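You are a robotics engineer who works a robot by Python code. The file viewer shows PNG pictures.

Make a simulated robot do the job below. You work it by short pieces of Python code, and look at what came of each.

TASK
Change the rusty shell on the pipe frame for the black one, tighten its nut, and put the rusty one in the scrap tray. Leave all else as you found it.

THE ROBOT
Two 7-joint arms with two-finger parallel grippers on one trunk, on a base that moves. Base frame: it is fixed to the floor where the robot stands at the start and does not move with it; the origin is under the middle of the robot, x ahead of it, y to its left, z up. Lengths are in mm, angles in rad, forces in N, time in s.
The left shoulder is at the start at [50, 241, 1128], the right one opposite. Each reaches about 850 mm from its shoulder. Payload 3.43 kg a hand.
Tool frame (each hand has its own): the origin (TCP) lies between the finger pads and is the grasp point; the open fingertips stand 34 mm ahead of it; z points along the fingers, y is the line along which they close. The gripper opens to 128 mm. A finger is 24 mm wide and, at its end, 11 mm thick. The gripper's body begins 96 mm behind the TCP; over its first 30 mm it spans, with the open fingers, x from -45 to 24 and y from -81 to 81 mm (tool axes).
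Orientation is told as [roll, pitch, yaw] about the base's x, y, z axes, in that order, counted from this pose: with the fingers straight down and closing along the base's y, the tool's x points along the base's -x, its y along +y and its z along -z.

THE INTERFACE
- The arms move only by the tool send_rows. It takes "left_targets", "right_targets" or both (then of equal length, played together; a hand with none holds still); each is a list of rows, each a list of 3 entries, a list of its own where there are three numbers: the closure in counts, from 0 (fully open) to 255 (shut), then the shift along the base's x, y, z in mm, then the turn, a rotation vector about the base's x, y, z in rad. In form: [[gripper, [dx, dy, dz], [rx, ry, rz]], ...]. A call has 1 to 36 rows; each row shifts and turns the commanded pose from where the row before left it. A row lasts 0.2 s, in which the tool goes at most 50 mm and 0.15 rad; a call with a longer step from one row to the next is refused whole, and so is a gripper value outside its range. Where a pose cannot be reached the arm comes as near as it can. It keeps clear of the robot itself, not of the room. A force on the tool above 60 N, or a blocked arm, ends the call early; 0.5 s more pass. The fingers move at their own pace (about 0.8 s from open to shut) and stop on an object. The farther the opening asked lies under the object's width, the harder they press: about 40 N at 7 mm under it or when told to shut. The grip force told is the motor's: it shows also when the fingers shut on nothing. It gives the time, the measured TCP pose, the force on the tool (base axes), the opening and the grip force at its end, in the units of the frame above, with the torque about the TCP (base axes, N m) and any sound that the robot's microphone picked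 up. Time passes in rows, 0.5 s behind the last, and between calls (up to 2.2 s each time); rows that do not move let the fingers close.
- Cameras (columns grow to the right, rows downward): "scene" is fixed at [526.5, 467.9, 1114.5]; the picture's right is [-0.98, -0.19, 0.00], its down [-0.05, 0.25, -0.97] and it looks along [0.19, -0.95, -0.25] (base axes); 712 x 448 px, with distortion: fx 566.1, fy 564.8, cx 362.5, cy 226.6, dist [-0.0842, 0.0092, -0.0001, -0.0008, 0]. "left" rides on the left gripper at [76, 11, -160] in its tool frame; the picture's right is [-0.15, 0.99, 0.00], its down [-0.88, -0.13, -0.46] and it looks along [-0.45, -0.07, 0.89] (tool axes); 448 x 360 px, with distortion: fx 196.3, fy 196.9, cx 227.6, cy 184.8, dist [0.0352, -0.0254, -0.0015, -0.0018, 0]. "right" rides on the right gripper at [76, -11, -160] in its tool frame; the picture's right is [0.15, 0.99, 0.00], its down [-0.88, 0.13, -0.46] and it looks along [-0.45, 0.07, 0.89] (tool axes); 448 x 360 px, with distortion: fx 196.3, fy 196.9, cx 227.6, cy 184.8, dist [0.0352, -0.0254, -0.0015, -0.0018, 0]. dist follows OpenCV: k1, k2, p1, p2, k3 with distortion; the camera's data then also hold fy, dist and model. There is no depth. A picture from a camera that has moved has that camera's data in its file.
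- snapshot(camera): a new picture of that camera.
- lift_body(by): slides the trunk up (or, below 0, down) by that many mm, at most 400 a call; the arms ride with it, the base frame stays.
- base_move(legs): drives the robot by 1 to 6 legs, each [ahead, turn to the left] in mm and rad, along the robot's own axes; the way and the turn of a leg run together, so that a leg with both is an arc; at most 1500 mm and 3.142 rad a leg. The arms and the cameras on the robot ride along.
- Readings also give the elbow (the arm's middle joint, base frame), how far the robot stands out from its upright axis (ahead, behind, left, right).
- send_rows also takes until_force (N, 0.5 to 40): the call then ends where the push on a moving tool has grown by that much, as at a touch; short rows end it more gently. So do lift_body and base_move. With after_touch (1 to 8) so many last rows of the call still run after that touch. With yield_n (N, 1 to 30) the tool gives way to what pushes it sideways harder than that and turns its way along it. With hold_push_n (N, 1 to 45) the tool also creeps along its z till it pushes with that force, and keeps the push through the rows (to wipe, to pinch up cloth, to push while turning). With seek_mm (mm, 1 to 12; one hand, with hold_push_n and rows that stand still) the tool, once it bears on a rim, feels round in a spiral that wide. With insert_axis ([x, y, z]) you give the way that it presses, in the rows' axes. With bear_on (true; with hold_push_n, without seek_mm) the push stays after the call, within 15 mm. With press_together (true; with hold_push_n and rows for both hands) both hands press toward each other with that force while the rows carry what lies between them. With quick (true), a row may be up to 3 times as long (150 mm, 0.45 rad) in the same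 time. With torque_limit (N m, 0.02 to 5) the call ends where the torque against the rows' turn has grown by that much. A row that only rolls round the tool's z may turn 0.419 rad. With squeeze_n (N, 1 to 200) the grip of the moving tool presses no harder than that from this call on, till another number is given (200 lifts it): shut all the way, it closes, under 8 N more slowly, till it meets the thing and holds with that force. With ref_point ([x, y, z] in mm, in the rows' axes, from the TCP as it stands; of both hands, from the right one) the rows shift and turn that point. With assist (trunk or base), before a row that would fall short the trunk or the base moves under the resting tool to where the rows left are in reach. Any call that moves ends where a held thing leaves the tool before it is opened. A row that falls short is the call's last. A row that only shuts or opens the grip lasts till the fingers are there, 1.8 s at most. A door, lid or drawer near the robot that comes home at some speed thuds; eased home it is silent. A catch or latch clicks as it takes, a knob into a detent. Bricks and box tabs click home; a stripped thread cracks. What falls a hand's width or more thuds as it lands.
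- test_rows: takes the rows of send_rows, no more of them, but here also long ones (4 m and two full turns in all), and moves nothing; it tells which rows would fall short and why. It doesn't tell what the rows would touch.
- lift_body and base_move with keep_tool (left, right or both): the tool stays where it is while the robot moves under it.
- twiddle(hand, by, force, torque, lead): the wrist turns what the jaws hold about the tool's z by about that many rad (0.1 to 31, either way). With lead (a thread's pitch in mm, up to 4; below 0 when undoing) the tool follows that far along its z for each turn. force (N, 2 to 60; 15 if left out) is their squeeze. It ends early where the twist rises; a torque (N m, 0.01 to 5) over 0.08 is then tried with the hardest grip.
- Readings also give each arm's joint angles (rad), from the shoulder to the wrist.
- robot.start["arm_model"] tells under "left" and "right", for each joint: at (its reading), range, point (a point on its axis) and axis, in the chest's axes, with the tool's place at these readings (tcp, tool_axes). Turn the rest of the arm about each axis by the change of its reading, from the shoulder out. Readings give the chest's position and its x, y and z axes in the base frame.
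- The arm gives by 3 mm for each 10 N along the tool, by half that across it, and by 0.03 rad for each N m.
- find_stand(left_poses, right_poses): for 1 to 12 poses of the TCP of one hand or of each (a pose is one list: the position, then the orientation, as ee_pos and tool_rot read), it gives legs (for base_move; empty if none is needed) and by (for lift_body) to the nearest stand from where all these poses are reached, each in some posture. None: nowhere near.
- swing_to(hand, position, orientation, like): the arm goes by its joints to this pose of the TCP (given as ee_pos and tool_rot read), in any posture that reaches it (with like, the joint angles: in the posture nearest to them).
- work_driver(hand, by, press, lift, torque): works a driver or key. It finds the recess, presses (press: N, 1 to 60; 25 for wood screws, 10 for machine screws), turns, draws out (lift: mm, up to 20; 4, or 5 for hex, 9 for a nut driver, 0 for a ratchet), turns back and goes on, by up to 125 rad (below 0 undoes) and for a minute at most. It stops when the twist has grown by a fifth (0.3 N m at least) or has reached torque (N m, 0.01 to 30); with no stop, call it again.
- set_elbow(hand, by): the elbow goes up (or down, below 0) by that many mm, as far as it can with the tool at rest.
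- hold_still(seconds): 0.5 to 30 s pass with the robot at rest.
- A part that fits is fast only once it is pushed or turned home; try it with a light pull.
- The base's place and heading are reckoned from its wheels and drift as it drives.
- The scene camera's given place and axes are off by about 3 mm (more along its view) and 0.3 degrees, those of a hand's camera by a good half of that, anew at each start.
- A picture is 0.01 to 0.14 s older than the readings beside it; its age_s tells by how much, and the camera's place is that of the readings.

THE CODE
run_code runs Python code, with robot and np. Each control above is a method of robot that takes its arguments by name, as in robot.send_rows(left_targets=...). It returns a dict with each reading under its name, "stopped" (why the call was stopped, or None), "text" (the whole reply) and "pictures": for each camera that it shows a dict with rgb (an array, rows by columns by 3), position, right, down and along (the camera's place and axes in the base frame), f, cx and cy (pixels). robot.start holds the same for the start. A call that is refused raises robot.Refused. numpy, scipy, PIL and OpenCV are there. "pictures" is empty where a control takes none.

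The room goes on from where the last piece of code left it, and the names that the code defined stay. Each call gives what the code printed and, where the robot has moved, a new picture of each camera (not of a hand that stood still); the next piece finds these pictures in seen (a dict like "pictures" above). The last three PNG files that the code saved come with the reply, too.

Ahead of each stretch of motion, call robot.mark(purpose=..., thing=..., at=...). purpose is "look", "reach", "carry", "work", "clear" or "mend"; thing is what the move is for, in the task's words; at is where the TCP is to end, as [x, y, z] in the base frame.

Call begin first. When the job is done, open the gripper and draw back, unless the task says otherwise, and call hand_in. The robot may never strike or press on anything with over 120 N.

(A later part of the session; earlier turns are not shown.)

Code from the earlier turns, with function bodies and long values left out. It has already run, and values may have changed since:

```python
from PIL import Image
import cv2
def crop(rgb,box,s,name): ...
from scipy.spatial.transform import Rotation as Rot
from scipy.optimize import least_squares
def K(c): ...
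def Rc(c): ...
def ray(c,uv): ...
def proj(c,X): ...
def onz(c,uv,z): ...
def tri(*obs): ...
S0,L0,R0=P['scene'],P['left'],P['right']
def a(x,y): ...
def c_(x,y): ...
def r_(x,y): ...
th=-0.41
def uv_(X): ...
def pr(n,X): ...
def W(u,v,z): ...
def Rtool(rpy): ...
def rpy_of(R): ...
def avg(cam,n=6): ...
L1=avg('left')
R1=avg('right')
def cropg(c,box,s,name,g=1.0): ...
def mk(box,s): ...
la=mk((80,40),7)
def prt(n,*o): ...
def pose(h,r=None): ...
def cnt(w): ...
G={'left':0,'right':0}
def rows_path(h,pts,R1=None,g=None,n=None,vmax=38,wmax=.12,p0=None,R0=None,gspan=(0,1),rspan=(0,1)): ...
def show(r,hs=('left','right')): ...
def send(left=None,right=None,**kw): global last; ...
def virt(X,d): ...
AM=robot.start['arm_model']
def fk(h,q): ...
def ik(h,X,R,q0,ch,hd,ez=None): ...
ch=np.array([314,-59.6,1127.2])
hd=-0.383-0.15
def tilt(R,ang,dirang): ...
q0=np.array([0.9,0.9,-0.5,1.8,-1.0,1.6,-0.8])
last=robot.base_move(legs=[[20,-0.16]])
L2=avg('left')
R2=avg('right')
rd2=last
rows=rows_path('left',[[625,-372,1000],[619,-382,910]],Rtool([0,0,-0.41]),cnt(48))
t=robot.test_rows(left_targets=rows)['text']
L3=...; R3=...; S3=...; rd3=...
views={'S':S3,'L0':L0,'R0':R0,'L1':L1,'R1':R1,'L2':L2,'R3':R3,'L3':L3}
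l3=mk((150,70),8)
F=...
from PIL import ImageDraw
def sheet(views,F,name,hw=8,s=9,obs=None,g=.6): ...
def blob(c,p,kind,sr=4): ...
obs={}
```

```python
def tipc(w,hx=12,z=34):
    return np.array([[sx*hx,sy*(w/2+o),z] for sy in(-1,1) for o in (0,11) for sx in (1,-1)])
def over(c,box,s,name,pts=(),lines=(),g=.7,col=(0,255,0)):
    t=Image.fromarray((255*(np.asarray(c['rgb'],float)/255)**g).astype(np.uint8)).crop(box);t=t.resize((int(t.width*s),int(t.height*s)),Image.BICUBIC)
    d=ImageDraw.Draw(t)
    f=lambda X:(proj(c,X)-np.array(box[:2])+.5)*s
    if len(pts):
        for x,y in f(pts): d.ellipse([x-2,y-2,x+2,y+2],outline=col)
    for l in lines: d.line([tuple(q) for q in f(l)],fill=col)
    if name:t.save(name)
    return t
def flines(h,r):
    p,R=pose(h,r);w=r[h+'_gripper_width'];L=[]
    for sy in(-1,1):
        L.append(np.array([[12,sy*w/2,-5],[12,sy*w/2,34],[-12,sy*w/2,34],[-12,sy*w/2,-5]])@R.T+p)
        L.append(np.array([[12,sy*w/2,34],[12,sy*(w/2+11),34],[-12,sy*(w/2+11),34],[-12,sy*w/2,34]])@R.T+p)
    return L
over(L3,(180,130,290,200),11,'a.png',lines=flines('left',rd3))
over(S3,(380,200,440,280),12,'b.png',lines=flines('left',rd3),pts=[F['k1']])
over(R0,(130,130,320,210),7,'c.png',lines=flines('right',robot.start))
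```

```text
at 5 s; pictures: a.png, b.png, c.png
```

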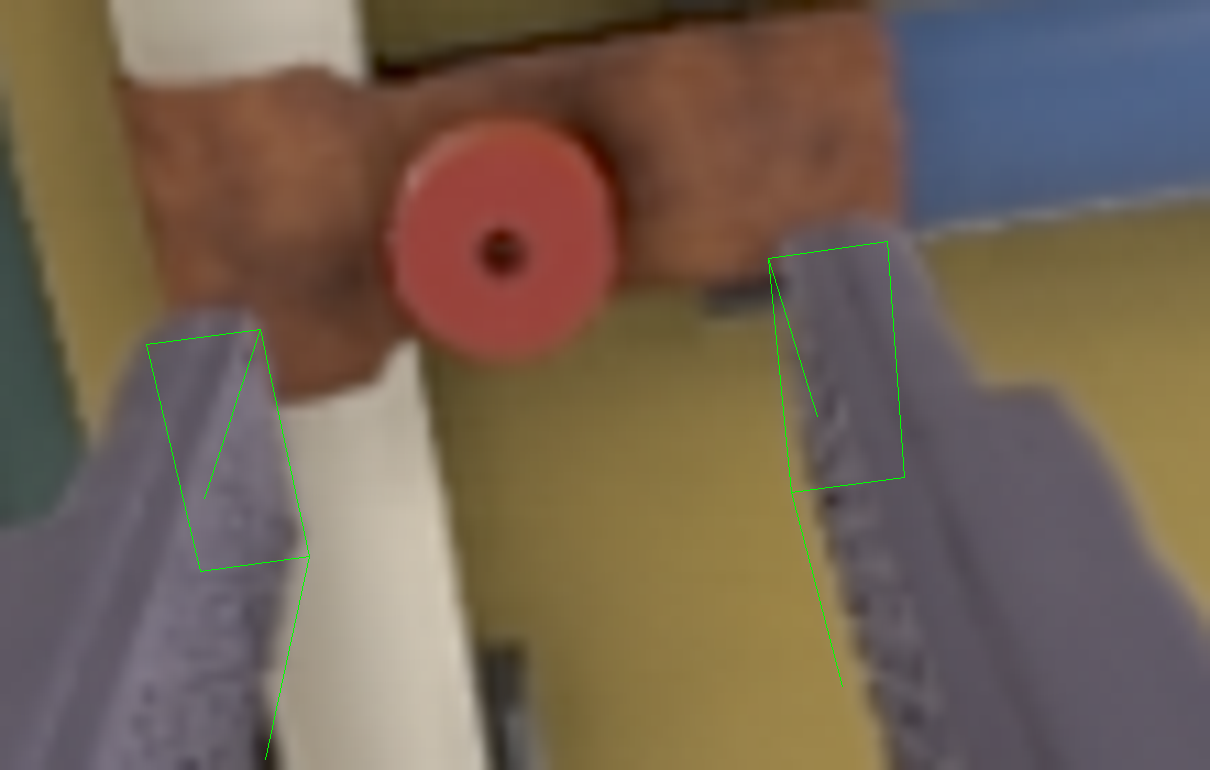

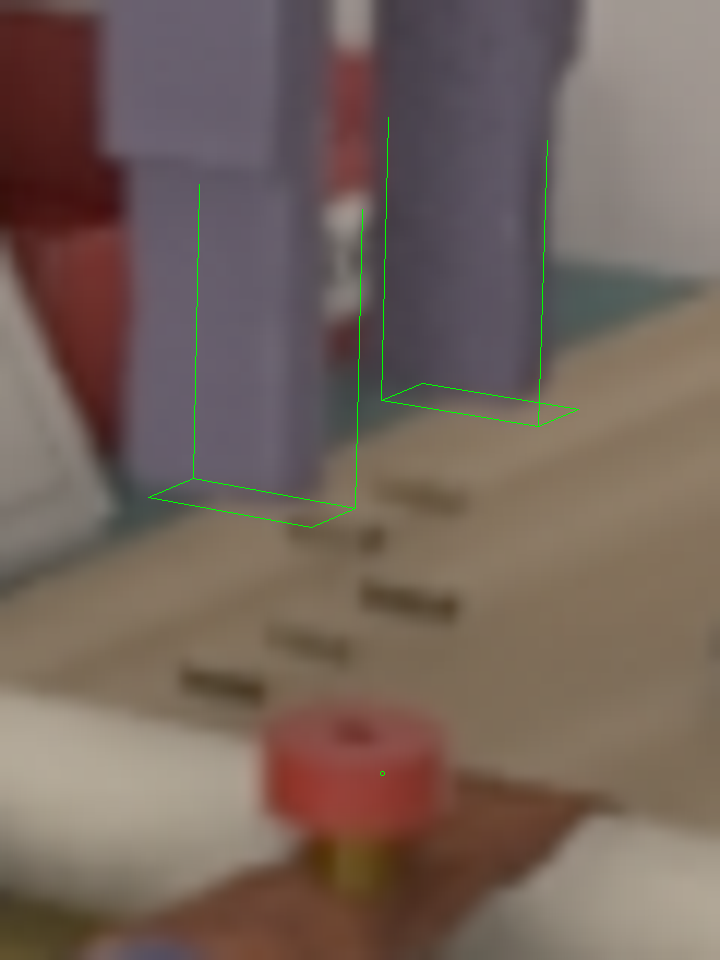

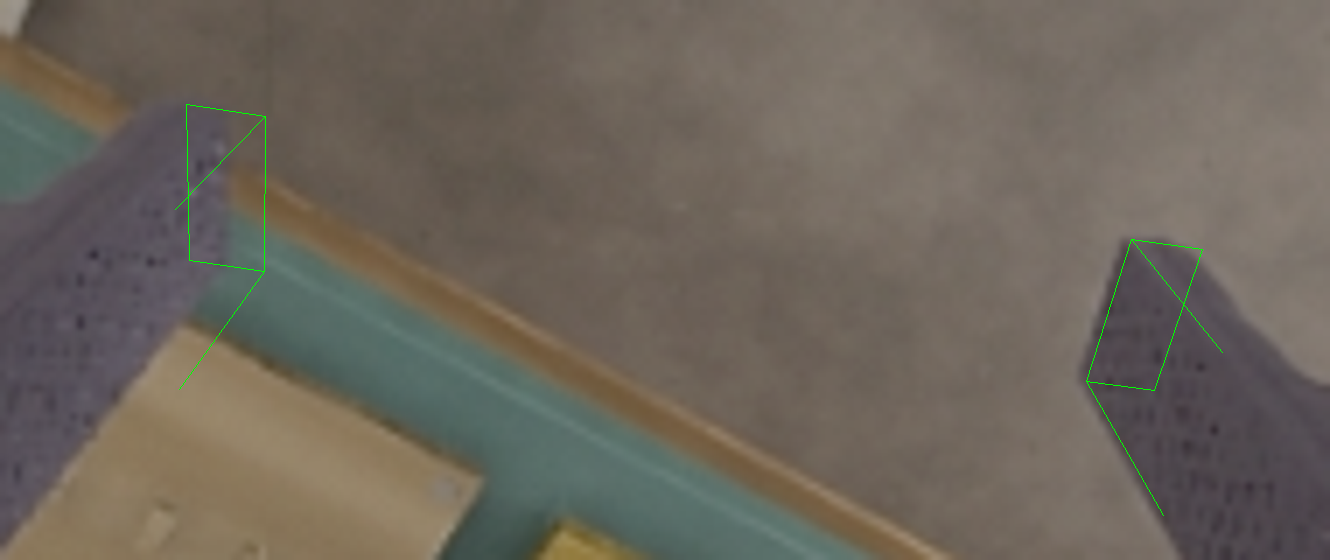

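```python
keep={'S':['s2'],'L0':['k1','s1'],'R0':['s1'],'L1':['k1','k2','s1','s2','b1'],'R1':['k2','s1','s2','b1','h'],'L2':['k1','k2','s1','s2','b1','h'],'R3':['k1','s1','b1','h'],'L3':['k1','k2','s1','s2','b1','h']}
O={k:np.array(v) for k,v in obs.items() if k[1] in keep[k[0]]}
for k,d in {('R1','s1'):(-.7,.3),('R1','s2'):(-.7,.3),('R1','b1'):(-.3,.2),('R3','s1'):(-.5,.2),('R3','b1'):(-.3,.2),('L3','s1'):(-1,.3),('L3','s2'):(-1.3,.7),('L3','b1'):(.5,.5)}.items(): O[k]=O[k]+d
for k,d in {('L2','s3'):(0,4.9),('L2','s4'):(0,4.6),('L3','s3'):(-.3,4.3),('L3','s4'):(-.6,4.6)}.items(): O[k]=blob(views[k[0]],obs[k]+d,'s',2)
sb=mk((330,245),11)
O['S','k1']=np.array(sb(877,177));O['S','k2']=np.array(sb(247,485));O['S','s1']=np.array(a(1027,543));O['S','s3']=np.array(sb(147,373));O['S','b1']=np.array(a(1218,432));O['S','h']=np.array(mk((425,232),14)(562,287))
O['L0','b1']=np.array(c_(229,234));O['R0','b1']=np.array(r_(775,520));O['L1','s4']=np.array(la(896,882))
O['R3','s3']=np.array(mk((150,100),4)(987,554))
O['R3','pc']=np.array(mk((150,100),4)(763,85));O['R1','pc']=np.array(mk((280,100),7)(257,46));O['R0','pc']=np.array(r_(841,541));O['L0','pc']=np.array(c_(305,243));O['S','pc']=np.array(a(1192,466))
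F['pc']=np.array([478,-395,789.])
reads={'L0':robot.start,'R0':robot.start,'L1':None,'R1':None,'L2':rd2,'R3':rd3,'L3':rd3}
grp={'L0':0,'R0':0,'L1':1,'R1':1}
fa=mk((180,130),11);fb=mk((380,200),12);fc=mk((130,130),7)
# view, hand, reading, sx, sy, outer, uv
FO=[('L3','left',rd3,1,-1,0,fa(252,309)),('L3','left',rd3,-1,-1,0,fa(299,532)),('L3','left',rd3,1,1,0,fa(782,232)),
    ('L0','left',robot.start,1,-1,0,c_(826,213)),('L0','left',robot.start,-1,-1,0,c_(860,318)),
    ('R0','right',robot.start,1,-1,0,fc(232,104)),('R0','right',robot.start,-1,-1,0,fc(230,262)),('R0','right',robot.start,1,1,0,fc(1124,234)),('R0','right',robot.start,-1,1,0,fc(1081,375)),
    ('S','left',rd3,-1,1,1,fb(120,470)),('S','left',rd3,1,1,1,fb(282,500)),('S','left',rd3,1,1,0,fb(320,482)),('S','left',rd3,1,-1,0,fb(510,400)),('S','left',rd3,1,-1,1,fb(547,382))]
def corr(c,p,dr=None):
    R=Rc(c);R2=Rot.from_rotvec(p[3:]).as_matrix()@R;pos=np.array(c['position'])+R.T@p[:3]
    if dr is not None:
        Q=Rot.from_rotvec([0,0,dr[3]]).as_matrix();c0=np.array([600,-400,0]);pos=Q@(pos-c0)+c0+dr[:3];R2=R2@Q.T
    d=dict(c);d.update(position=pos,right=R2[0],down=R2[1],along=R2[2]);return d
def BA():
    global CP,FX,EX
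    names=list(F);vns=list(views)
    def unp(x):
        return {'S':x[:6],'L':x[6:12],'R':x[12:18]},x[18:26].reshape(2,4),x[26],dict(zip(names,x[27:27+3*len(names)].reshape(-1,3)))
    def f(x,verbose=False):
        cp,dr,e,X=unp(x);res=[]
        C={vn:corr(c,cp[vn[0]],dr[grp[vn]] if vn in grp else None) for vn,c in views.items()}
        for (vn,fn),p in O.items():
            d=proj(C[vn],X[fn])[0]-p;res+=list(d/(.3 if fn[0] in'kh' else .5))
            if verbose and np.abs(d).max()>.6:print(vn,fn,d)
        for vn,h,rd,sx,sy,o,p in FO:
            pp,R=pose(h,rd);Xf=pp+R@np.array([12*sx,sy*(rd[h+'_gripper_width']/2+(11.5 if o else e)),34])
            d=proj(corr(views[vn],cp[vn[0]]),Xf)[0]-p;res+=list(d/.6)
            if verbose and np.abs(d).max()>.6:print(vn,h,sx,sy,o,d)
        res+=list(cp['S'][:3]/5)+list(cp['S'][3:]/.006)
        for k in'LR':res+=list(cp[k][:3]/1.5)+list(cp[k][3:]/.003)
        res+=list((dr/np.array([5,5,.7,.006])).ravel())+[(X['k1'][2]-X['k2'][2])/.3]+[(X['s1'][2]-X[k][2])/.4 for k in('s2','s3','s4')]
        return np.array(res)
    x0=np.r_[np.zeros(26),1,np.ravel([F[n] for n in names])]
    s=least_squares(f,x0,loss='soft_l1',x_scale='jac');f(s.x,True)
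    CP,dr,EX,FX=unp(s.x);sd=np.sqrt(np.diag(np.linalg.inv(s.jac.T@s.jac)))
    for k in CP:print(k,CP[k][:3],CP[k][3:]*1000)
    print(dr,EX)
    for n in names:print(n,FX[n],uv_(FX[n]),unp(sd)[3][n])
BA()
```

```text
L1 b1 [ 0.   -0.64]
R1 h [-0.66  0.03]
L2 s2 [-0.72 -0.11]
R3 s3 [-44.24  -0.05]
L3 left -1 -1 0 [0.28 0.71]
S [2.02 1.63 0.9 ] [ 1.9  -2.04  0.98]
L [0.78 2.59 2.4 ] [-3.97  5.17 -1.78]
R [2.79 0.94 3.21] [-0.47  0.49  0.21]
[[-4.22  1.22 -0.43  0.  ]
 [-0.59 -0.8   0.01  0.  ]] 0.7773119034215124
k1 [ 617.19 -387.    834.2 ] [ 720.3  -108.91  834.2 ] [0.42 0.46 0.6 ]
k2 [ 679.2  -247.07  834.23] [721.4   44.14 834.23] [0.54 0.69 0.61]
s1 [ 525.01 -316.88  789.11] [607.81 -81.35 789.11] [0.54 0.59 0.72]
s2 [ 565.58 -224.94  789.03] [608.37  19.15 789.03] [0.65 0.79 0.75]
s3 [ 729.83 -407.57  789.17] [831.8  -82.87 789.17] [0.79 1.06 0.78]
s4 [ 770.27 -316.65  789.11] [832.65  16.63 789.11] [1.02 0.9  0.81]
b1 [ 465.64 -425.24  788.04] [ 596.56 -204.39  788.04] [0.5  0.58 0.87]
h [ 531.56 -588.71  792.36] [ 722.17 -328.03  792.36] [0.52 0.74 0.93]
pc [ 474.04 -393.2   787.37] [ 591.48 -171.65  787.37] [0.65 0.72 0.93]
at 5 s; pictures: none, as the robot has not moved
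```

```python
O['R3','s4']=O.pop(('R3','s3'));BA()
K1=FX['k1'].copy()
def cc(c,k): return corr(c,CP[k])
tgt=K1+[0,0,25.2]
robot.mark(purpose="reach",thing="nut of the rusty shell",at=tgt.tolist())
rd4=send(left=rows_path('left',[tgt+[0,0,25],tgt],Rtool([0,0,-0.41]),cnt(34),vmax=16))
L4=avg('left');R4=avg('right');S4=avg('scene')
over(cc(L4,'L'),(180,120,290,200),11,'a.png',lines=flines('left',rd4),pts=[K1])
over(cc(S4,'S'),(380,230,440,300),12,'b.png',lines=flines('left',rd4),pts=[K1])
```

```text
R1 h [-0.61  0.05]
L2 s2 [-0.7  -0.12]
R3 s4 [0.93 0.25]
L3 left -1 -1 0 [0.31 0.71]
S [1.79 2.   0.97] [ 1.37 -2.31  0.16]
L [0.86 2.49 2.48] [-3.45  5.6  -2.38]
R [2.44 0.65 3.38] [ 0.74 -1.04  0.21]
[[-3.95  1.13 -0.68  0.  ]
 [-0.63 -0.98 -0.22  0.  ]] 0.7440649692638538
k1 [ 617.21 -386.93  834.33] [ 720.29 -108.83  834.33] [0.42 0.47 0.61]
k2 [ 679.3  -247.18  834.33] [721.53  44.08 834.33] [0.55 0.7  0.62]
s1 [ 525.14 -316.83  788.86] [607.91 -81.24 788.86] [0.54 0.59 0.71]
s2 [ 565.77 -224.93  788.85] [608.54  19.23 788.85] [0.65 0.79 0.74]
s3 [ 729.98 -408.42  788.82] [832.28 -83.59 788.82] [0.81 0.95 0.76]
s4 [ 770.35 -317.15  788.76] [832.92  16.21 788.76] [0.99 0.91 0.81]
b1 [ 465.75 -425.16  788.02] [ 596.62 -204.27  788.02] [0.49 0.57 0.88]
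h [ 531.55 -588.53  792.51] [ 722.09 -327.87  792.51] [0.52 0.72 0.93]
pc [ 474.17 -393.19  787.32] [ 591.6  -171.59  787.32] [0.65 0.71 0.92]
t 6.8 stopped None
left_ee_pos: [616.6, -385.8, 858.1]
left_tool_rot: [-0.003, -0.001, -0.41]
left_force: [0.0, -0.5, 0.1]
left_wrist_torque: [0.0, -0.01, 0.03]
left_gripper_width: 34.2
left_gripper_force: 0.0
left_joint angles: [1.7, -0.185, -1.833, 1.293, -1.367, 1.33, -1.566]
left_elbow: [714.0, -111.1, 1162.4]
left joints allow a turn about the tool's z of: [1.396, -3.84]
stands out: [455.0, 280.0, 300.0, 606.0]
chest position: [332.5, -68.8, 1128.4]
at 7 s; pictures: scene, left, a.png, b.png
```

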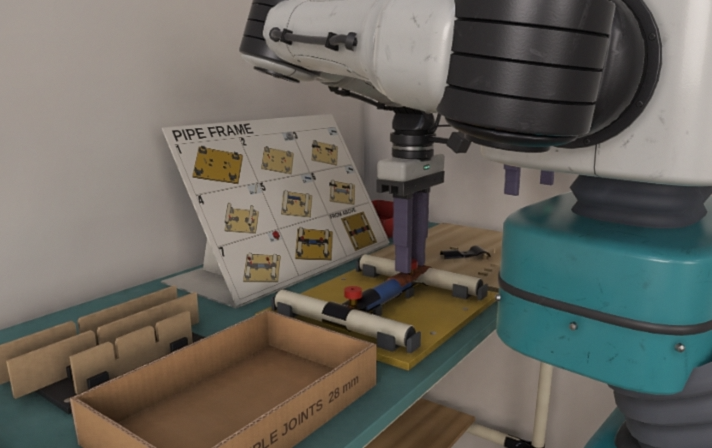

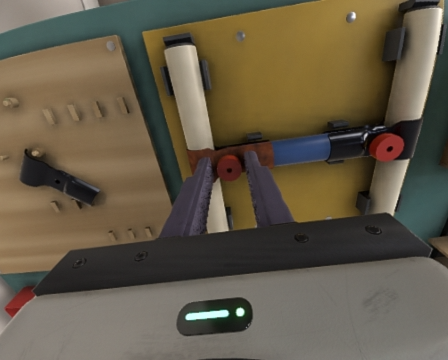

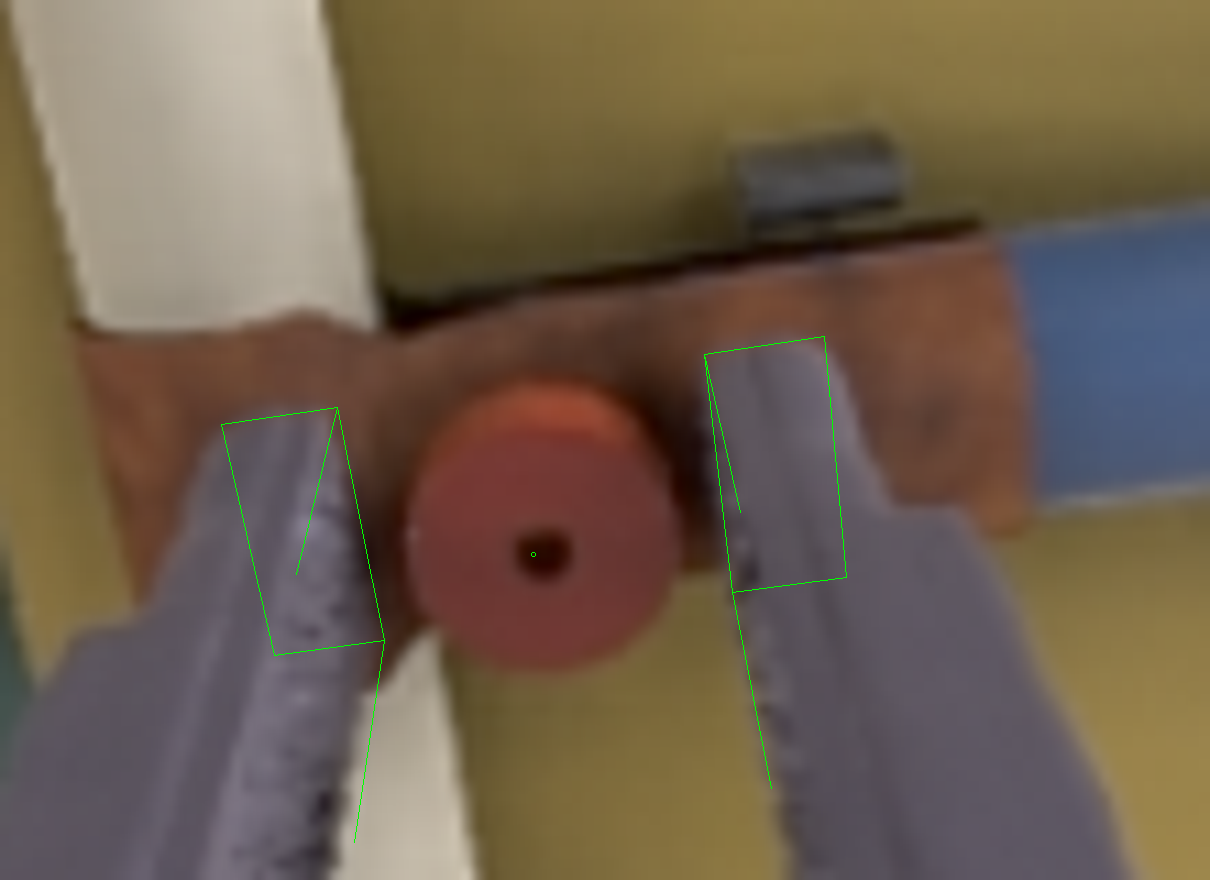

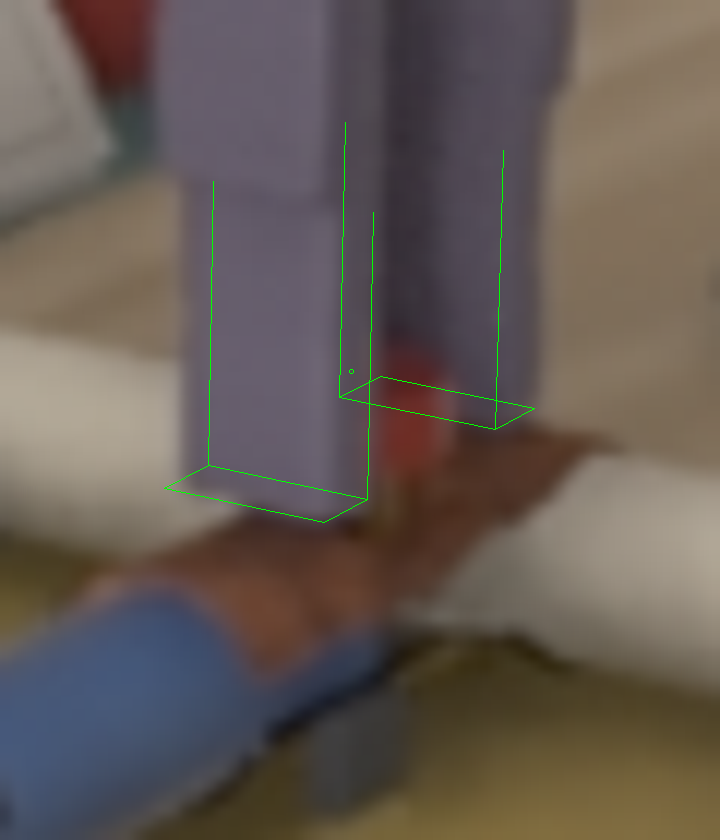

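```python
p,R=pose('left');c=cc(L4,'L');X=onz(c,blob(c,proj(c,K1)[0],'k'),K1[2]);kt=R.T@(X-p);print(X,kt)
if np.hypot(*kt[:2])<1.3:
    robot.mark(purpose="work",thing="nut of the rusty shell",at=(p+[0,0,5]).tolist())
    last=robot.twiddle(hand='left',by=-31,force=20,torque=1.5,lead=-1.0);show(last,['left'])
    L5=avg('left',3);R5=avg('right',3);S5=avg('scene',3)
    over(cc(L5,'L'),(180,120,290,200),8,'a.png',pts=[K1])
    over(cc(S5,'S'),(380,230,440,300),12,'b.png',pts=[K1])
```

```text
[ 617.73 -386.2   834.33] [-1.18  0.15 23.77]
t 68.5 stopped None
left_ee_pos: [618.1, -386.5, 867.0]
left_tool_rot: [0.003, 0.002, 3.086]
left_force: [-0.7, -0.2, 0.2]
left_mean force: [-0.07, 0.29, -2.85]
left_wrist_torque: [0.01, -0.03, -0.02]
left_gripper_width: 38.8
left_gripper_force: 0.1
left_joint angles: [1.62, -0.164, -1.712, 1.293, -1.485, 1.438, 1.941]
left_elbow: [722.7, -103.8, 1141.2]
stands out: [505.0, 280.0, 299.0, 606.0]
chest position: [332.5, -68.8, 1128.5]
fingers rolled: -28.623
strokes: 11
at 69 s; pictures: scene, left, a.png, b.png
```

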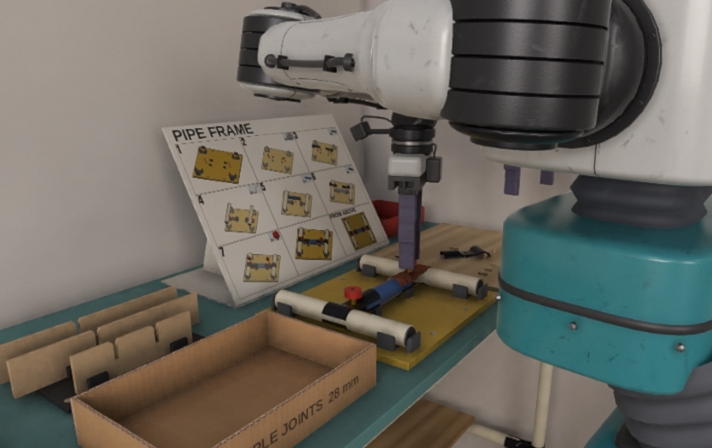

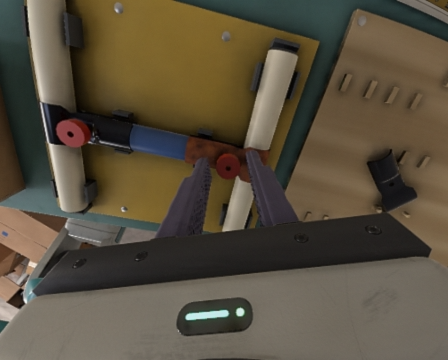

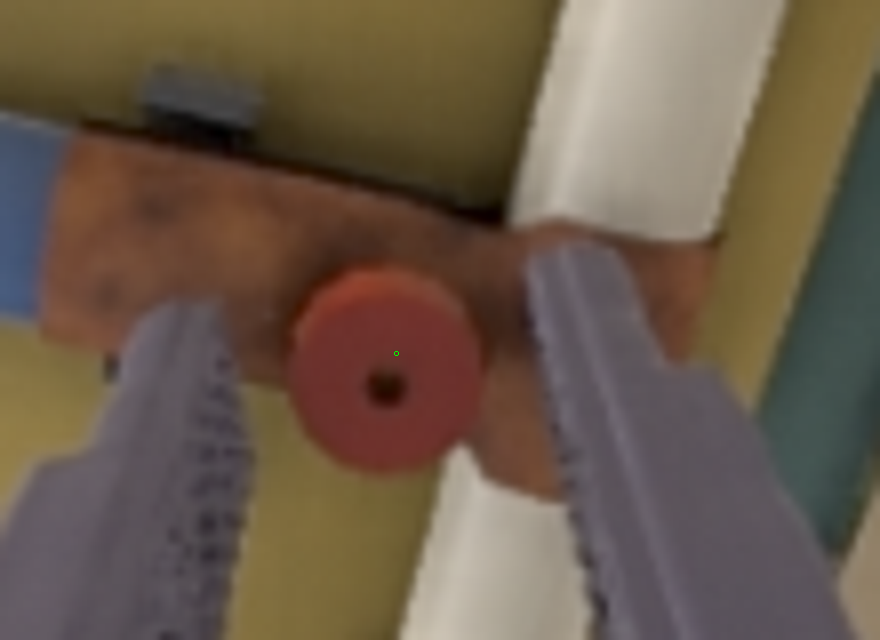

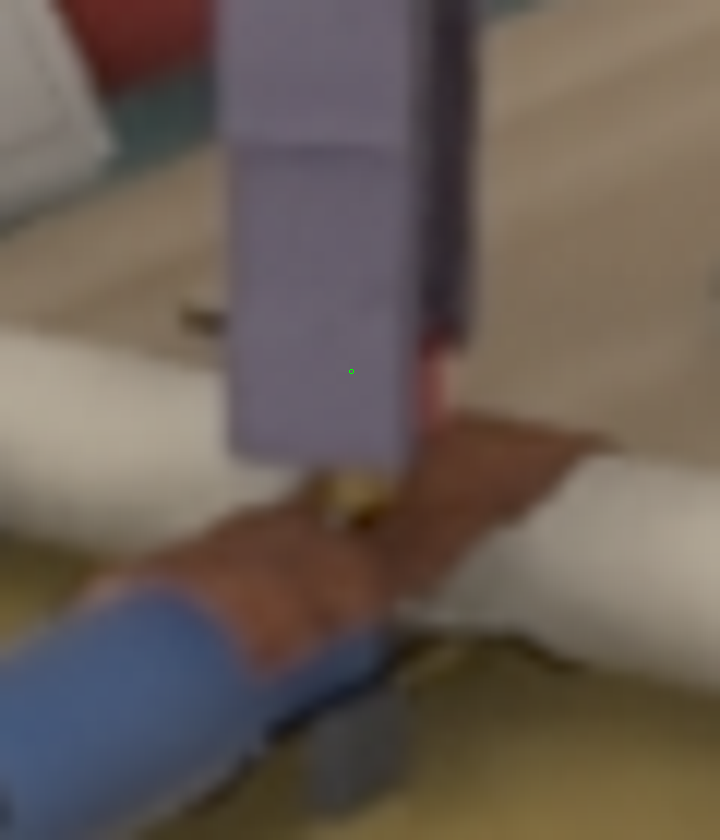

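```python
rd5=last
print(rd5['text'][-400:])
c=cc(L5,'L');cr=cc(R5,'R')
X,e=tri((c,blob(c,proj(c,K1+[0,0,8])[0],'k')),(cr,blob(cr,proj(cr,K1+[0,0,6])[0],'k',3)));print(X,e)
p,R=pose('left');print(R.T@(X-p))
o,d=ray(c,blob(c,proj(c,K1+[0,0,8])[0],'k'))
for z in (838,840,842,844):print(o+d*(z-o[2])/d[2])
t1=over(cr,(330,175,410,235),8,None,pts=[K1,X]);t2=over(cc(R4,'R'),(330,175,410,235),8,None,pts=[K1])
def side(ts,name):
    im=Image.new('RGB',(sum(t.width for t in ts),max(t.height for t in ts)));x=0
    for t in ts: im.paste(t,(x,0));x+=t.width
    im.save(name)
side([t2,t1],'a.png')
side([over(cc(s_,'S'),(390,245,430,295),14,None,pts=[K1]) for s_ in (S3,S5)],'b.png')
```

```text
right_joint angles: [-0.115, 1.892, 0.182, 2.147, -1.269, 1.447, -2.536]
right_elbow: [120.5, -566.8, 1225.6]
trunk travel left (down, up): [-299.0, 102.0]
robot x, y, heading: [331.8, -64.1, -0.545]
stands out: [505.0, 280.0, 299.0, 606.0]
chest position: [332.5, -68.8, 1128.5]
chest axes: [[0.8539, -0.5204, -0.0001], [0.5204, 0.8539, 0.0], [0.0, -0.0001, 1.0]]
fingers rolled: -28.623
strokes: 11
[ 615.79 -386.52  840.95] [1.41, 1.41]
[-2.36  0.07 26.04]
[ 614.05 -384.95  838.  ]
[ 614.84 -385.11  840.  ]
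[ 615.64 -385.28  842.  ]
[ 616.44 -385.44  844.  ]
at 69 s; pictures: a.png, b.png
```

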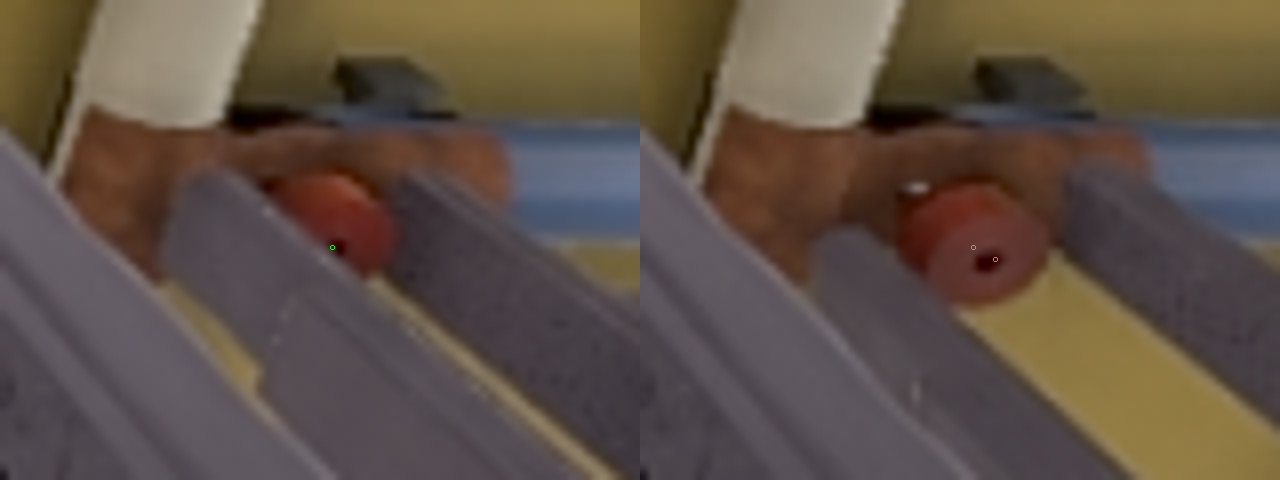

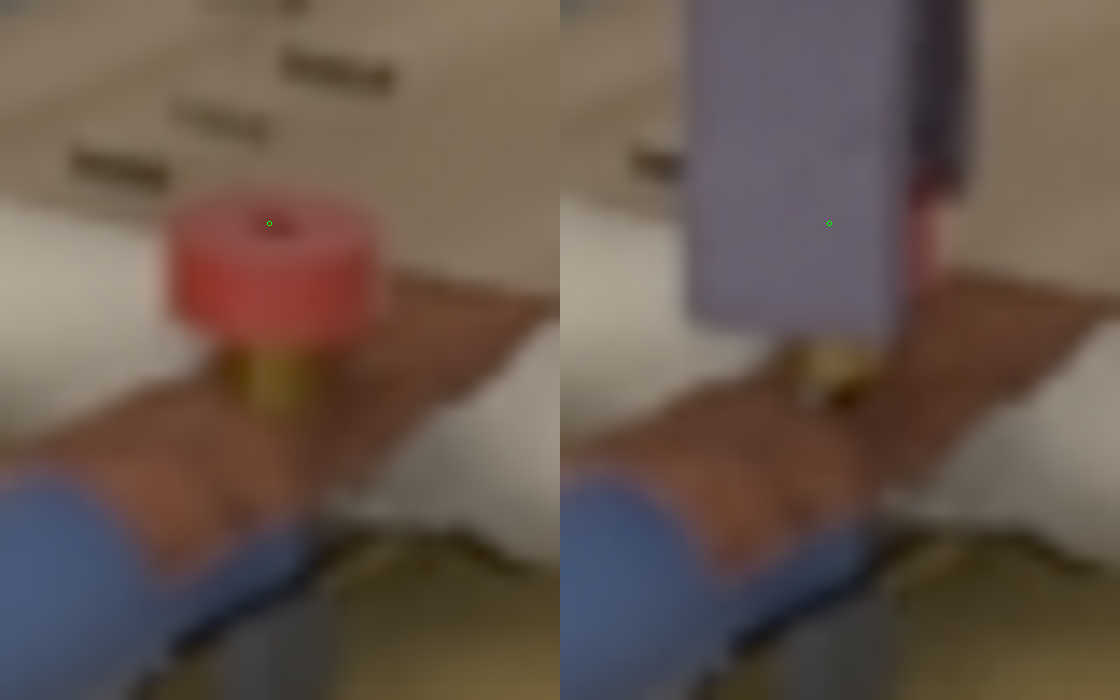

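```python
def addview(vn,c,feats,sr=3):
    views[vn]=c;k=cc(c,vn[0])
    for fn in feats:
        b=blob(k,proj(k,FX[fn])[0],fn[0],sr)
        if b is not None:O[vn,fn]=b;print(vn,fn,b-proj(k,FX[fn])[0])
F.update(FX)
addview('L4',L4,['k1','k2','s1','s2','b1','h']);addview('L5',L5,['k2','s2','s3','s4','h'],5)
sheet({k:views[k] for k in('L4','L5')},FX,'a.png',obs=O)
```

```text
L4 k1 [0.89 0.06]
L4 k2 [ 0.17 -0.25]
L4 s1 [ 3.26 -0.14]
L4 s2 [ 1.81 -1.99]
L4 b1 [-0.25 -1.14]
L4 h [ 1.42 -0.47]
L5 k2 [-1.21  2.57]
L5 s2 [-1.71  1.28]
L5 s3 [-3.49  2.82]
L5 s4 [-3.61  3.97]
L5 h [-0.91  1.61]
at 69 s; pictures: a.png
```

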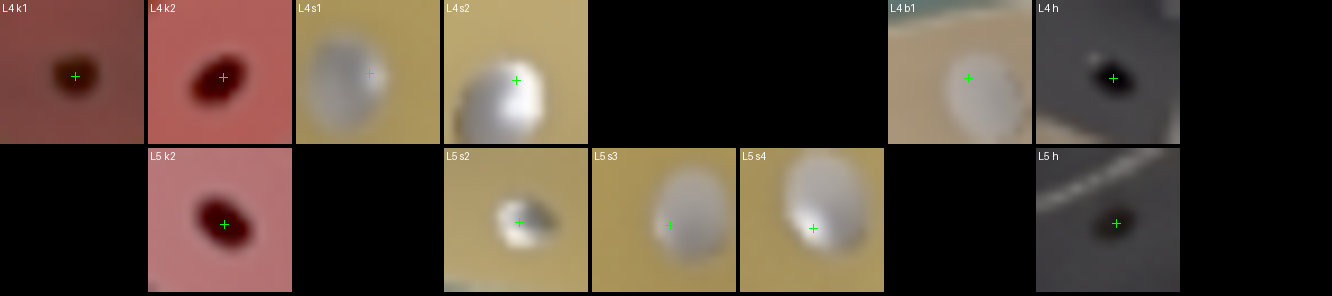

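```python
for k,d in {('L4','s1'):(-2.4,1.1),('L4','s2'):(-1.9,3),('L4','b1'):(1.8,1.9),('L4','k2'):(-.4,.3),('L5','s2'):(.9,.2),('L5','s3'):(2.6,-1.1),('L5','s4'):(1.5,-2.8)}.items():O[k]=O[k]+d
def BA(pn=.35,rn=.0008):
    global CP,FX,EX,VP,CV
    names=list(F);vns=list(views);n=len(names)
    def unp(x):
        return {'S':x[:6],'L':x[6:12],'R':x[12:18]},x[18:26].reshape(2,4),x[26],dict(zip(names,x[27:27+3*n].reshape(-1,3))),dict(zip(vns,x[27+3*n:].reshape(-1,6)))
    def cams(cp,dr,vp): return {vn:corr(c,cp[vn[0]]+vp[vn]*(vn[0]!='S'),dr[grp[vn]] if vn in grp else None) for vn,c in views.items()}
    def f(x,verbose=False):
        cp,dr,e,X,vp=unp(x);res=[];C=cams(cp,dr,vp)
        for vn in vns:
            ks=[k for k in O if k[0]==vn]
            if not ks:continue
            D=proj(C[vn],np.array([X[k[1]] for k in ks]))-np.array([O[k] for k in ks])
            for k,d in zip(ks,D):
                res+=list(d/(.25 if k[1][0]=='k' else .5))
                if verbose and np.abs(d).max()>.6:print(k,d)
        for vn,h,rd,sx,sy,o,p in FO:
            pp,R=pose(h,rd);Xf=pp+R@np.array([12*sx,sy*(rd[h+'_gripper_width']/2+(11.5 if o else e)),34])
            d=proj(corr(views[vn],cp[vn[0]]),Xf)[0]-p;res+=list(d/.8)
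            if verbose and np.abs(d).max()>.6:print(vn,h,sx,sy,o,d)
        res+=list(cp['S'][:3]/5)+list(cp['S'][3:]/.006)
        for k in'LR':res+=list(cp[k][:3]/1.7)+list(cp[k][3:]/.003)
        for vn in vns:res+=list(vp[vn][:3]/pn)+list(vp[vn][3:]/rn)
        res+=list((dr/np.array([5,5,.7,.006])).ravel())+[(X['k1'][2]-X['k2'][2])/.3]+[(X['s1'][2]-X[k][2])/.4 for k in('s2','s3','s4')]
        return np.array(res)
    x0=np.r_[np.zeros(26),1,np.ravel([F[n_] for n_ in names]),np.zeros(6*len(vns))]
    s=least_squares(f,x0,loss='soft_l1',f_scale=1.5,x_scale='jac',max_nfev=40);f(s.x,True)
    CP,dr,EX,FX,VP=unp(s.x);CV=cams(CP,dr,VP);sd=np.sqrt(np.diag(np.linalg.inv(s.jac.T@s.jac)));F.update(FX)
    for k in CP:print(k,CP[k][:3],CP[k][3:]*1000)
    print('cost',s.cost,'gap',EX)
    for k in VP:print(' ',k,VP[k][:3],VP[k][3:]*1000)
    for n_ in names:print(n_,FX[n_],uv_(FX[n_]),unp(sd)[3][n_])
BA()
c=CV['L5'];cr=corr(R5,CP['R']+VP['R3'])
X,e=tri((c,blob(c,proj(c,K1+[0,0,6])[0],'k')),(cr,blob(cr,proj(cr,K1+[0,0,6])[0],'k',3)));print(X,e)
p,R=pose('left');print(R.T@(X-p))
```

```text
('S', 'pc') [0.63 0.21]
('R3', 's4') [0.68 0.42]
('L5', 'h') [-0.63 -0.38]
L3 left -1 -1 0 [0.13 1.1 ]
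L3 left 1 1 0 [-0.21  0.64]
L0 left 1 -1 0 [-0.16  0.88]
S left -1 1 1 [-0.36  0.67]
S left 1 1 1 [-0.33  0.64]
S [3.14 1.31 0.42] [ 1.5  -0.96 -0.66]
L [0.6  1.71 1.  ] [-1.47  3.39 -2.32]
R [2.06 0.53 2.84] [ 1.2  -3.31  1.25]
cost 27.458841612734613 gap 0.8852026593475348
  S [-0. -0. -0.] [-0. -0. -0.]
  L0 [0.06 0.05 0.05] [ 0.08 -0.22  0.13]
  R0 [-0.03 -0.12  0.02] [-0.26  0.06 -0.01]
  L1 [ 0.13 -0.11 -0.14] [-0.3  -0.09 -0.28]
  R1 [-0.18  0.09  0.08] [0.2  0.39 0.  ]
  L2 [-0.15 -0.07 -0.11] [-0.24  0.44 -0.08]
  R3 [ 0.19 -0.04 -0.06] [ 0.03 -0.57  0.12]
  L3 [ 0.27 -0.05  0.32] [ 0.13 -0.36  0.05]
  L4 [-0.19  0.12 -0.66] [-0.01  0.25  0.13]
  L5 [ 0.07 -0.62  0.47] [-0.37  0.04 -0.21]
k1 [ 616.88 -385.85  835.34] [ 719.56 -107.98  835.34] [0.33 0.34 0.65]
k2 [ 678.75 -246.17  835.36] [720.62  44.79 835.36] [0.44 0.46 0.65]
s1 [ 524.9  -315.92  789.67] [607.33 -80.51 789.67] [0.43 0.45 0.72]
s2 [ 565.38 -224.09  789.68] [607.85  19.85 789.68] [0.51 0.54 0.75]
s3 [ 729.97 -407.71  789.63] [831.99 -82.95 789.63] [0.53 0.54 0.78]
s4 [ 770.74 -315.8   789.56] [832.74  17.59 789.56] [0.61 0.58 0.81]
b1 [ 465.61 -424.37  788.44] [ 596.17 -203.6   788.44] [0.45 0.5  0.85]
h [ 531.45 -587.53  793.35] [ 721.6  -327.    793.35] [0.56 0.77 0.97]
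pc [ 473.96 -392.44  787.81] [ 591.11 -170.99  787.81] [0.61 0.63 0.93]
[ 616.51 -385.98  840.88] [0.32, 0.32]
[-1.67 -0.51 26.12]
at 69 s; pictures: none, as the robot has not moved
```

```python
K1=FX['k1'].copy()
robot.mark(purpose="work",thing="nut of the rusty shell",at=[616.8,-385.9,869])
r=send(left=[[cnt(36),[-1.3,0.6,-2.6],[0,0,0]]])
last=rd6=robot.twiddle(hand='left',by=-31,force=20,torque=1.5,lead=-1.0);show(last,['left'])
L6=avg('left',3);R6=avg('right',3);S6=avg('scene',3)
side([over(cc(L6,'L'),(190,125,270,200),8,None,pts=[K1]),over(cc(R6,'R'),(330,170,410,245),8,None,pts=[K1])],'a.png')
over(cc(S6,'S'),(380,230,440,300),12,'b.png',pts=[K1])
```

```text
t 69.3 stopped None
left_ee_pos: [617.5, -385.1, 863.0]
left_tool_rot: [0.003, 0.002, 3.086]
left_force: [0.7, 0.0, 0.5]
left_wrist_torque: [0.0, 0.03, 0.0]
left_gripper_width: 35.7
left_gripper_force: 0.1
left_joint angles: [1.614, -0.162, -1.717, 1.299, -1.489, 1.433, 1.944]
left_elbow: [721.8, -104.8, 1138.9]
left joints allow a turn about the tool's z of: [4.887, -1.047]
stands out: [504.0, 280.0, 299.0, 606.0]
chest position: [332.5, -68.7, 1128.4]
t 80.5 stopped it has come off its thread and is still held
left_ee_pos: [617.7, -387.3, 867.6]
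left_tool_rot: [0.005, 0.004, -2.496]
left_force: [-0.4, -0.7, 0.1]
left_wrist_torque: [0.01, 0.01, 0.03]
left_gripper_width: 23.4
left_gripper_force: 18.7
left_joint angles: [1.63, -0.166, -1.719, 1.297, -1.478, 1.435, 2.646]
left_elbow: [725.1, -106.9, 1141.7]
stands out: [478.0, 280.0, 299.0, 606.0]
chest position: [332.5, -68.8, 1128.4]
fingers rolled: -3.84
strokes: 2
stopped: it has come off its thread and is still held
at 81 s; pictures: scene, left, a.png, b.png
```

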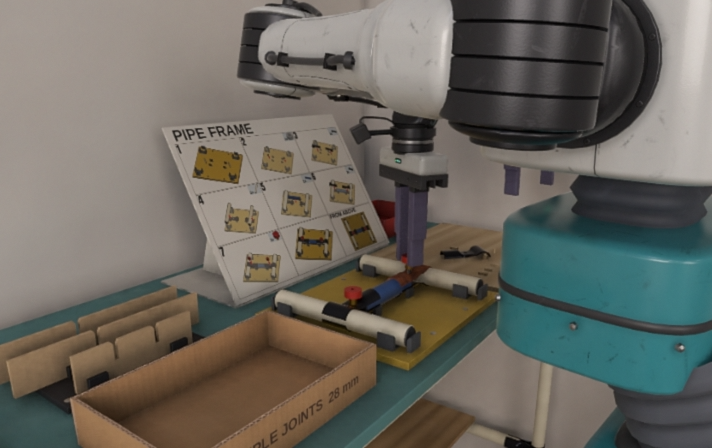

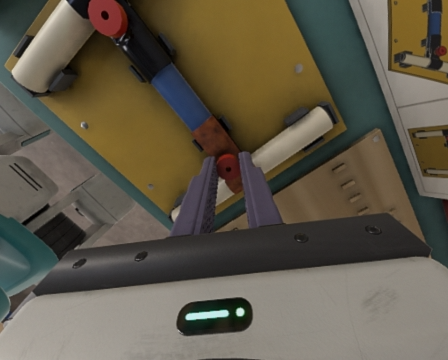

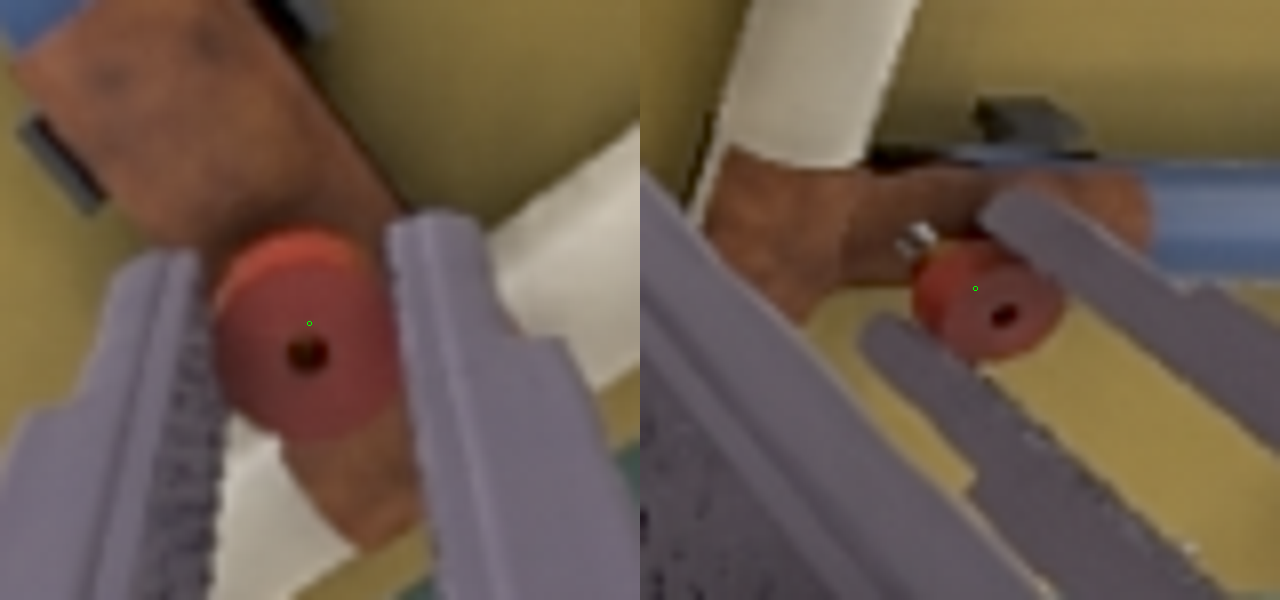

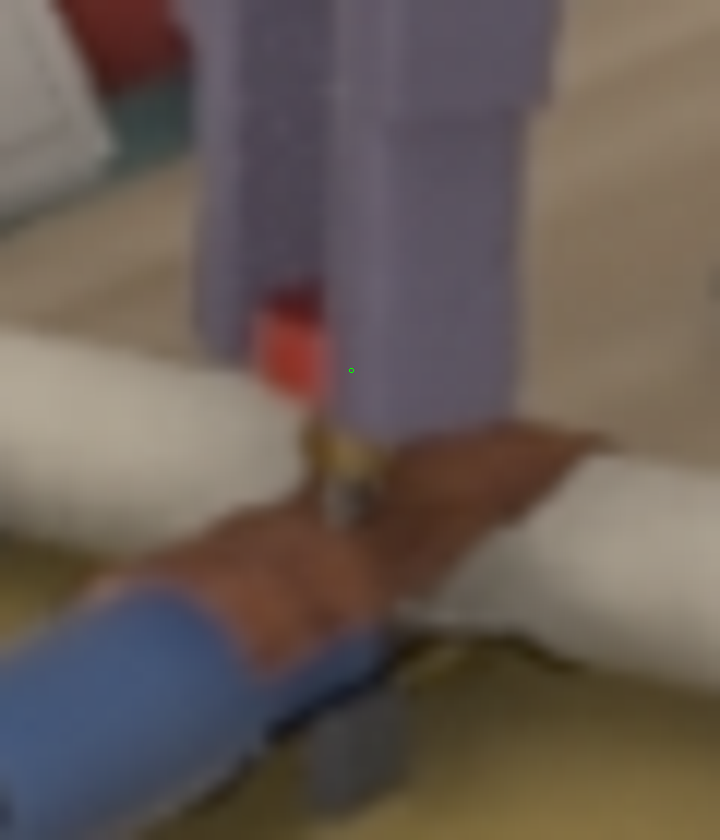

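```python
G['left']=255
p,R=pose('left');wait=W(735,155,935)
rows=rows_path('left',[p+[0,0,50],p+[0,0,75],wait],None,255,vmax=42)
rows=[[255,[0,0,6],[0,0,0]]]+rows_path('left',[p+[0,0,50],p+[0,0,75],wait],None,255,vmax=42,p0=p+[0,0,6])
t=robot.test_rows(left_targets=rows)['text'];print(t,[np.round(x[1],1) for x in rows[:4]])
if t.startswith('every'):
    robot.mark(purpose="carry",thing="nut",at=wait.tolist())
    rd7=send(left=rows,squeeze_n=20)
    L7=avg('left');R7=avg('right');S7=avg('scene')
    over(cc(R7,'R'),(325,170,425,230),12,'a.png',pts=[K1]);over(cc(S7,'S'),(380,250,440,300),18,'b.png',pts=[K1])
ch=np.array([332.5,-68.8,1128.4]);hd=np.arctan2(-.5204,.8539)
qs=np.array(last['right_joint angles'])
qg,e,el=ik('right',W(720,-75,915),Rtool([0,0,th-1.57]),q0,ch,hd,1090);print(qg,e,el)
Rz=Rot.from_rotvec([0,0,hd]).as_matrix()
for s in np.linspace(0,1,11):
    pp,RR_,pts=fk('right',qs+(qg-qs)*s);print(uv_(Rz@pp+ch),uv_(Rz@RR_[:,2]),uv_(Rz@pts[3]+ch))
for px in [(166,0),(173,60),(177,92),(175,0),(185,92)]: pr('base',onz(CV['R3'],px,0))
pr('corner',onz(CV['R3'],(101,97),780))
```

```text
every row is in reach [array([0, 0, 6]), array([ 0.2,  0.5, 15.9]), array([ 4.6,  9.3, 22.4]), array([12.9, 25.7, 13.8])]
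t 83.1 stopped None
left_ee_pos: [733.6, -148.5, 935.7]
left_tool_rot: [0.008, 0.001, -2.498]
left_force: [0.7, 0.1, -1.0]
left_wrist_torque: [0.01, -0.03, -0.01]
left_gripper_width: 23.4
left_gripper_force: 19.1
left_joint angles: [1.765, 0.709, -1.635, 2.049, -1.419, 1.557, 2.527]
left_elbow: [804.0, 143.2, 1173.1]
left joints allow a turn about the tool's z of: [5.411, -0.524]
stands out: [454.0, 280.0, 488.0, 606.0]
chest position: [332.5, -68.7, 1128.4]
[ 1.41  0.51 -1.32  1.91 -1.64  1.78 -0.33] 0.0005067585274673319 [ 605.9  -346.32 1089.3 ]
[ 614.4  -353.17  959.96] [-0.  0. -1.] [ 339.61 -470.82 1226.78]
[ 612.22 -358.29  943.96] [ 0.02  0.09 -1.  ] [ 324.79 -480.61 1186.03]
[ 616.3  -349.52  924.94] [ 0.03  0.18 -0.98] [ 323.65 -485.57 1143.22]
[ 626.84 -328.22  906.91] [ 0.03  0.26 -0.97] [ 336.2  -485.6  1102.33]
[ 642.26 -296.66  893.13] [ 0.02  0.33 -0.94] [ 361.28 -480.6  1067.12]
[ 659.89 -257.86  885.45] [-0.01  0.37 -0.93] [ 396.62 -470.51 1040.85]
[ 676.98 -215.27  884.07] [-0.04  0.37 -0.93] [ 439.11 -455.32 1025.9 ]
[ 691.49 -172.55  887.9 ] [-0.07  0.34 -0.94] [ 485.07 -435.1  1023.63]
[ 702.78 -133.14  895.18] [-0.08  0.26 -0.96] [ 530.6  -409.99 1034.23]
[711.65 -99.94 904.39] [-0.06  0.15 -0.99] [ 571.96 -380.26 1056.78]
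[720. -75. 915.] [-0.  0. -1.] [ 605.9  -346.32 1089.3 ]
base [ -31.49 -656.36    0.  ] [ 232.75 -614.51    0.  ]
base [ 168.63 -738.47    0.  ] [ 449.01 -610.05    0.  ]
base [ 295.04 -789.43    0.  ] [ 585.26 -606.39    0.  ]
base [ -16.6  -621.02    0.  ] [ 232.32 -576.17    0.  ]
base [ 310.56 -751.88    0.  ] [ 584.53 -565.78    0.  ]
corner [ 297.17 -725.2   780.  ] [ 561.62 -546.65  780.  ]
at 83 s; pictures: scene, left, a.png, b.png
```

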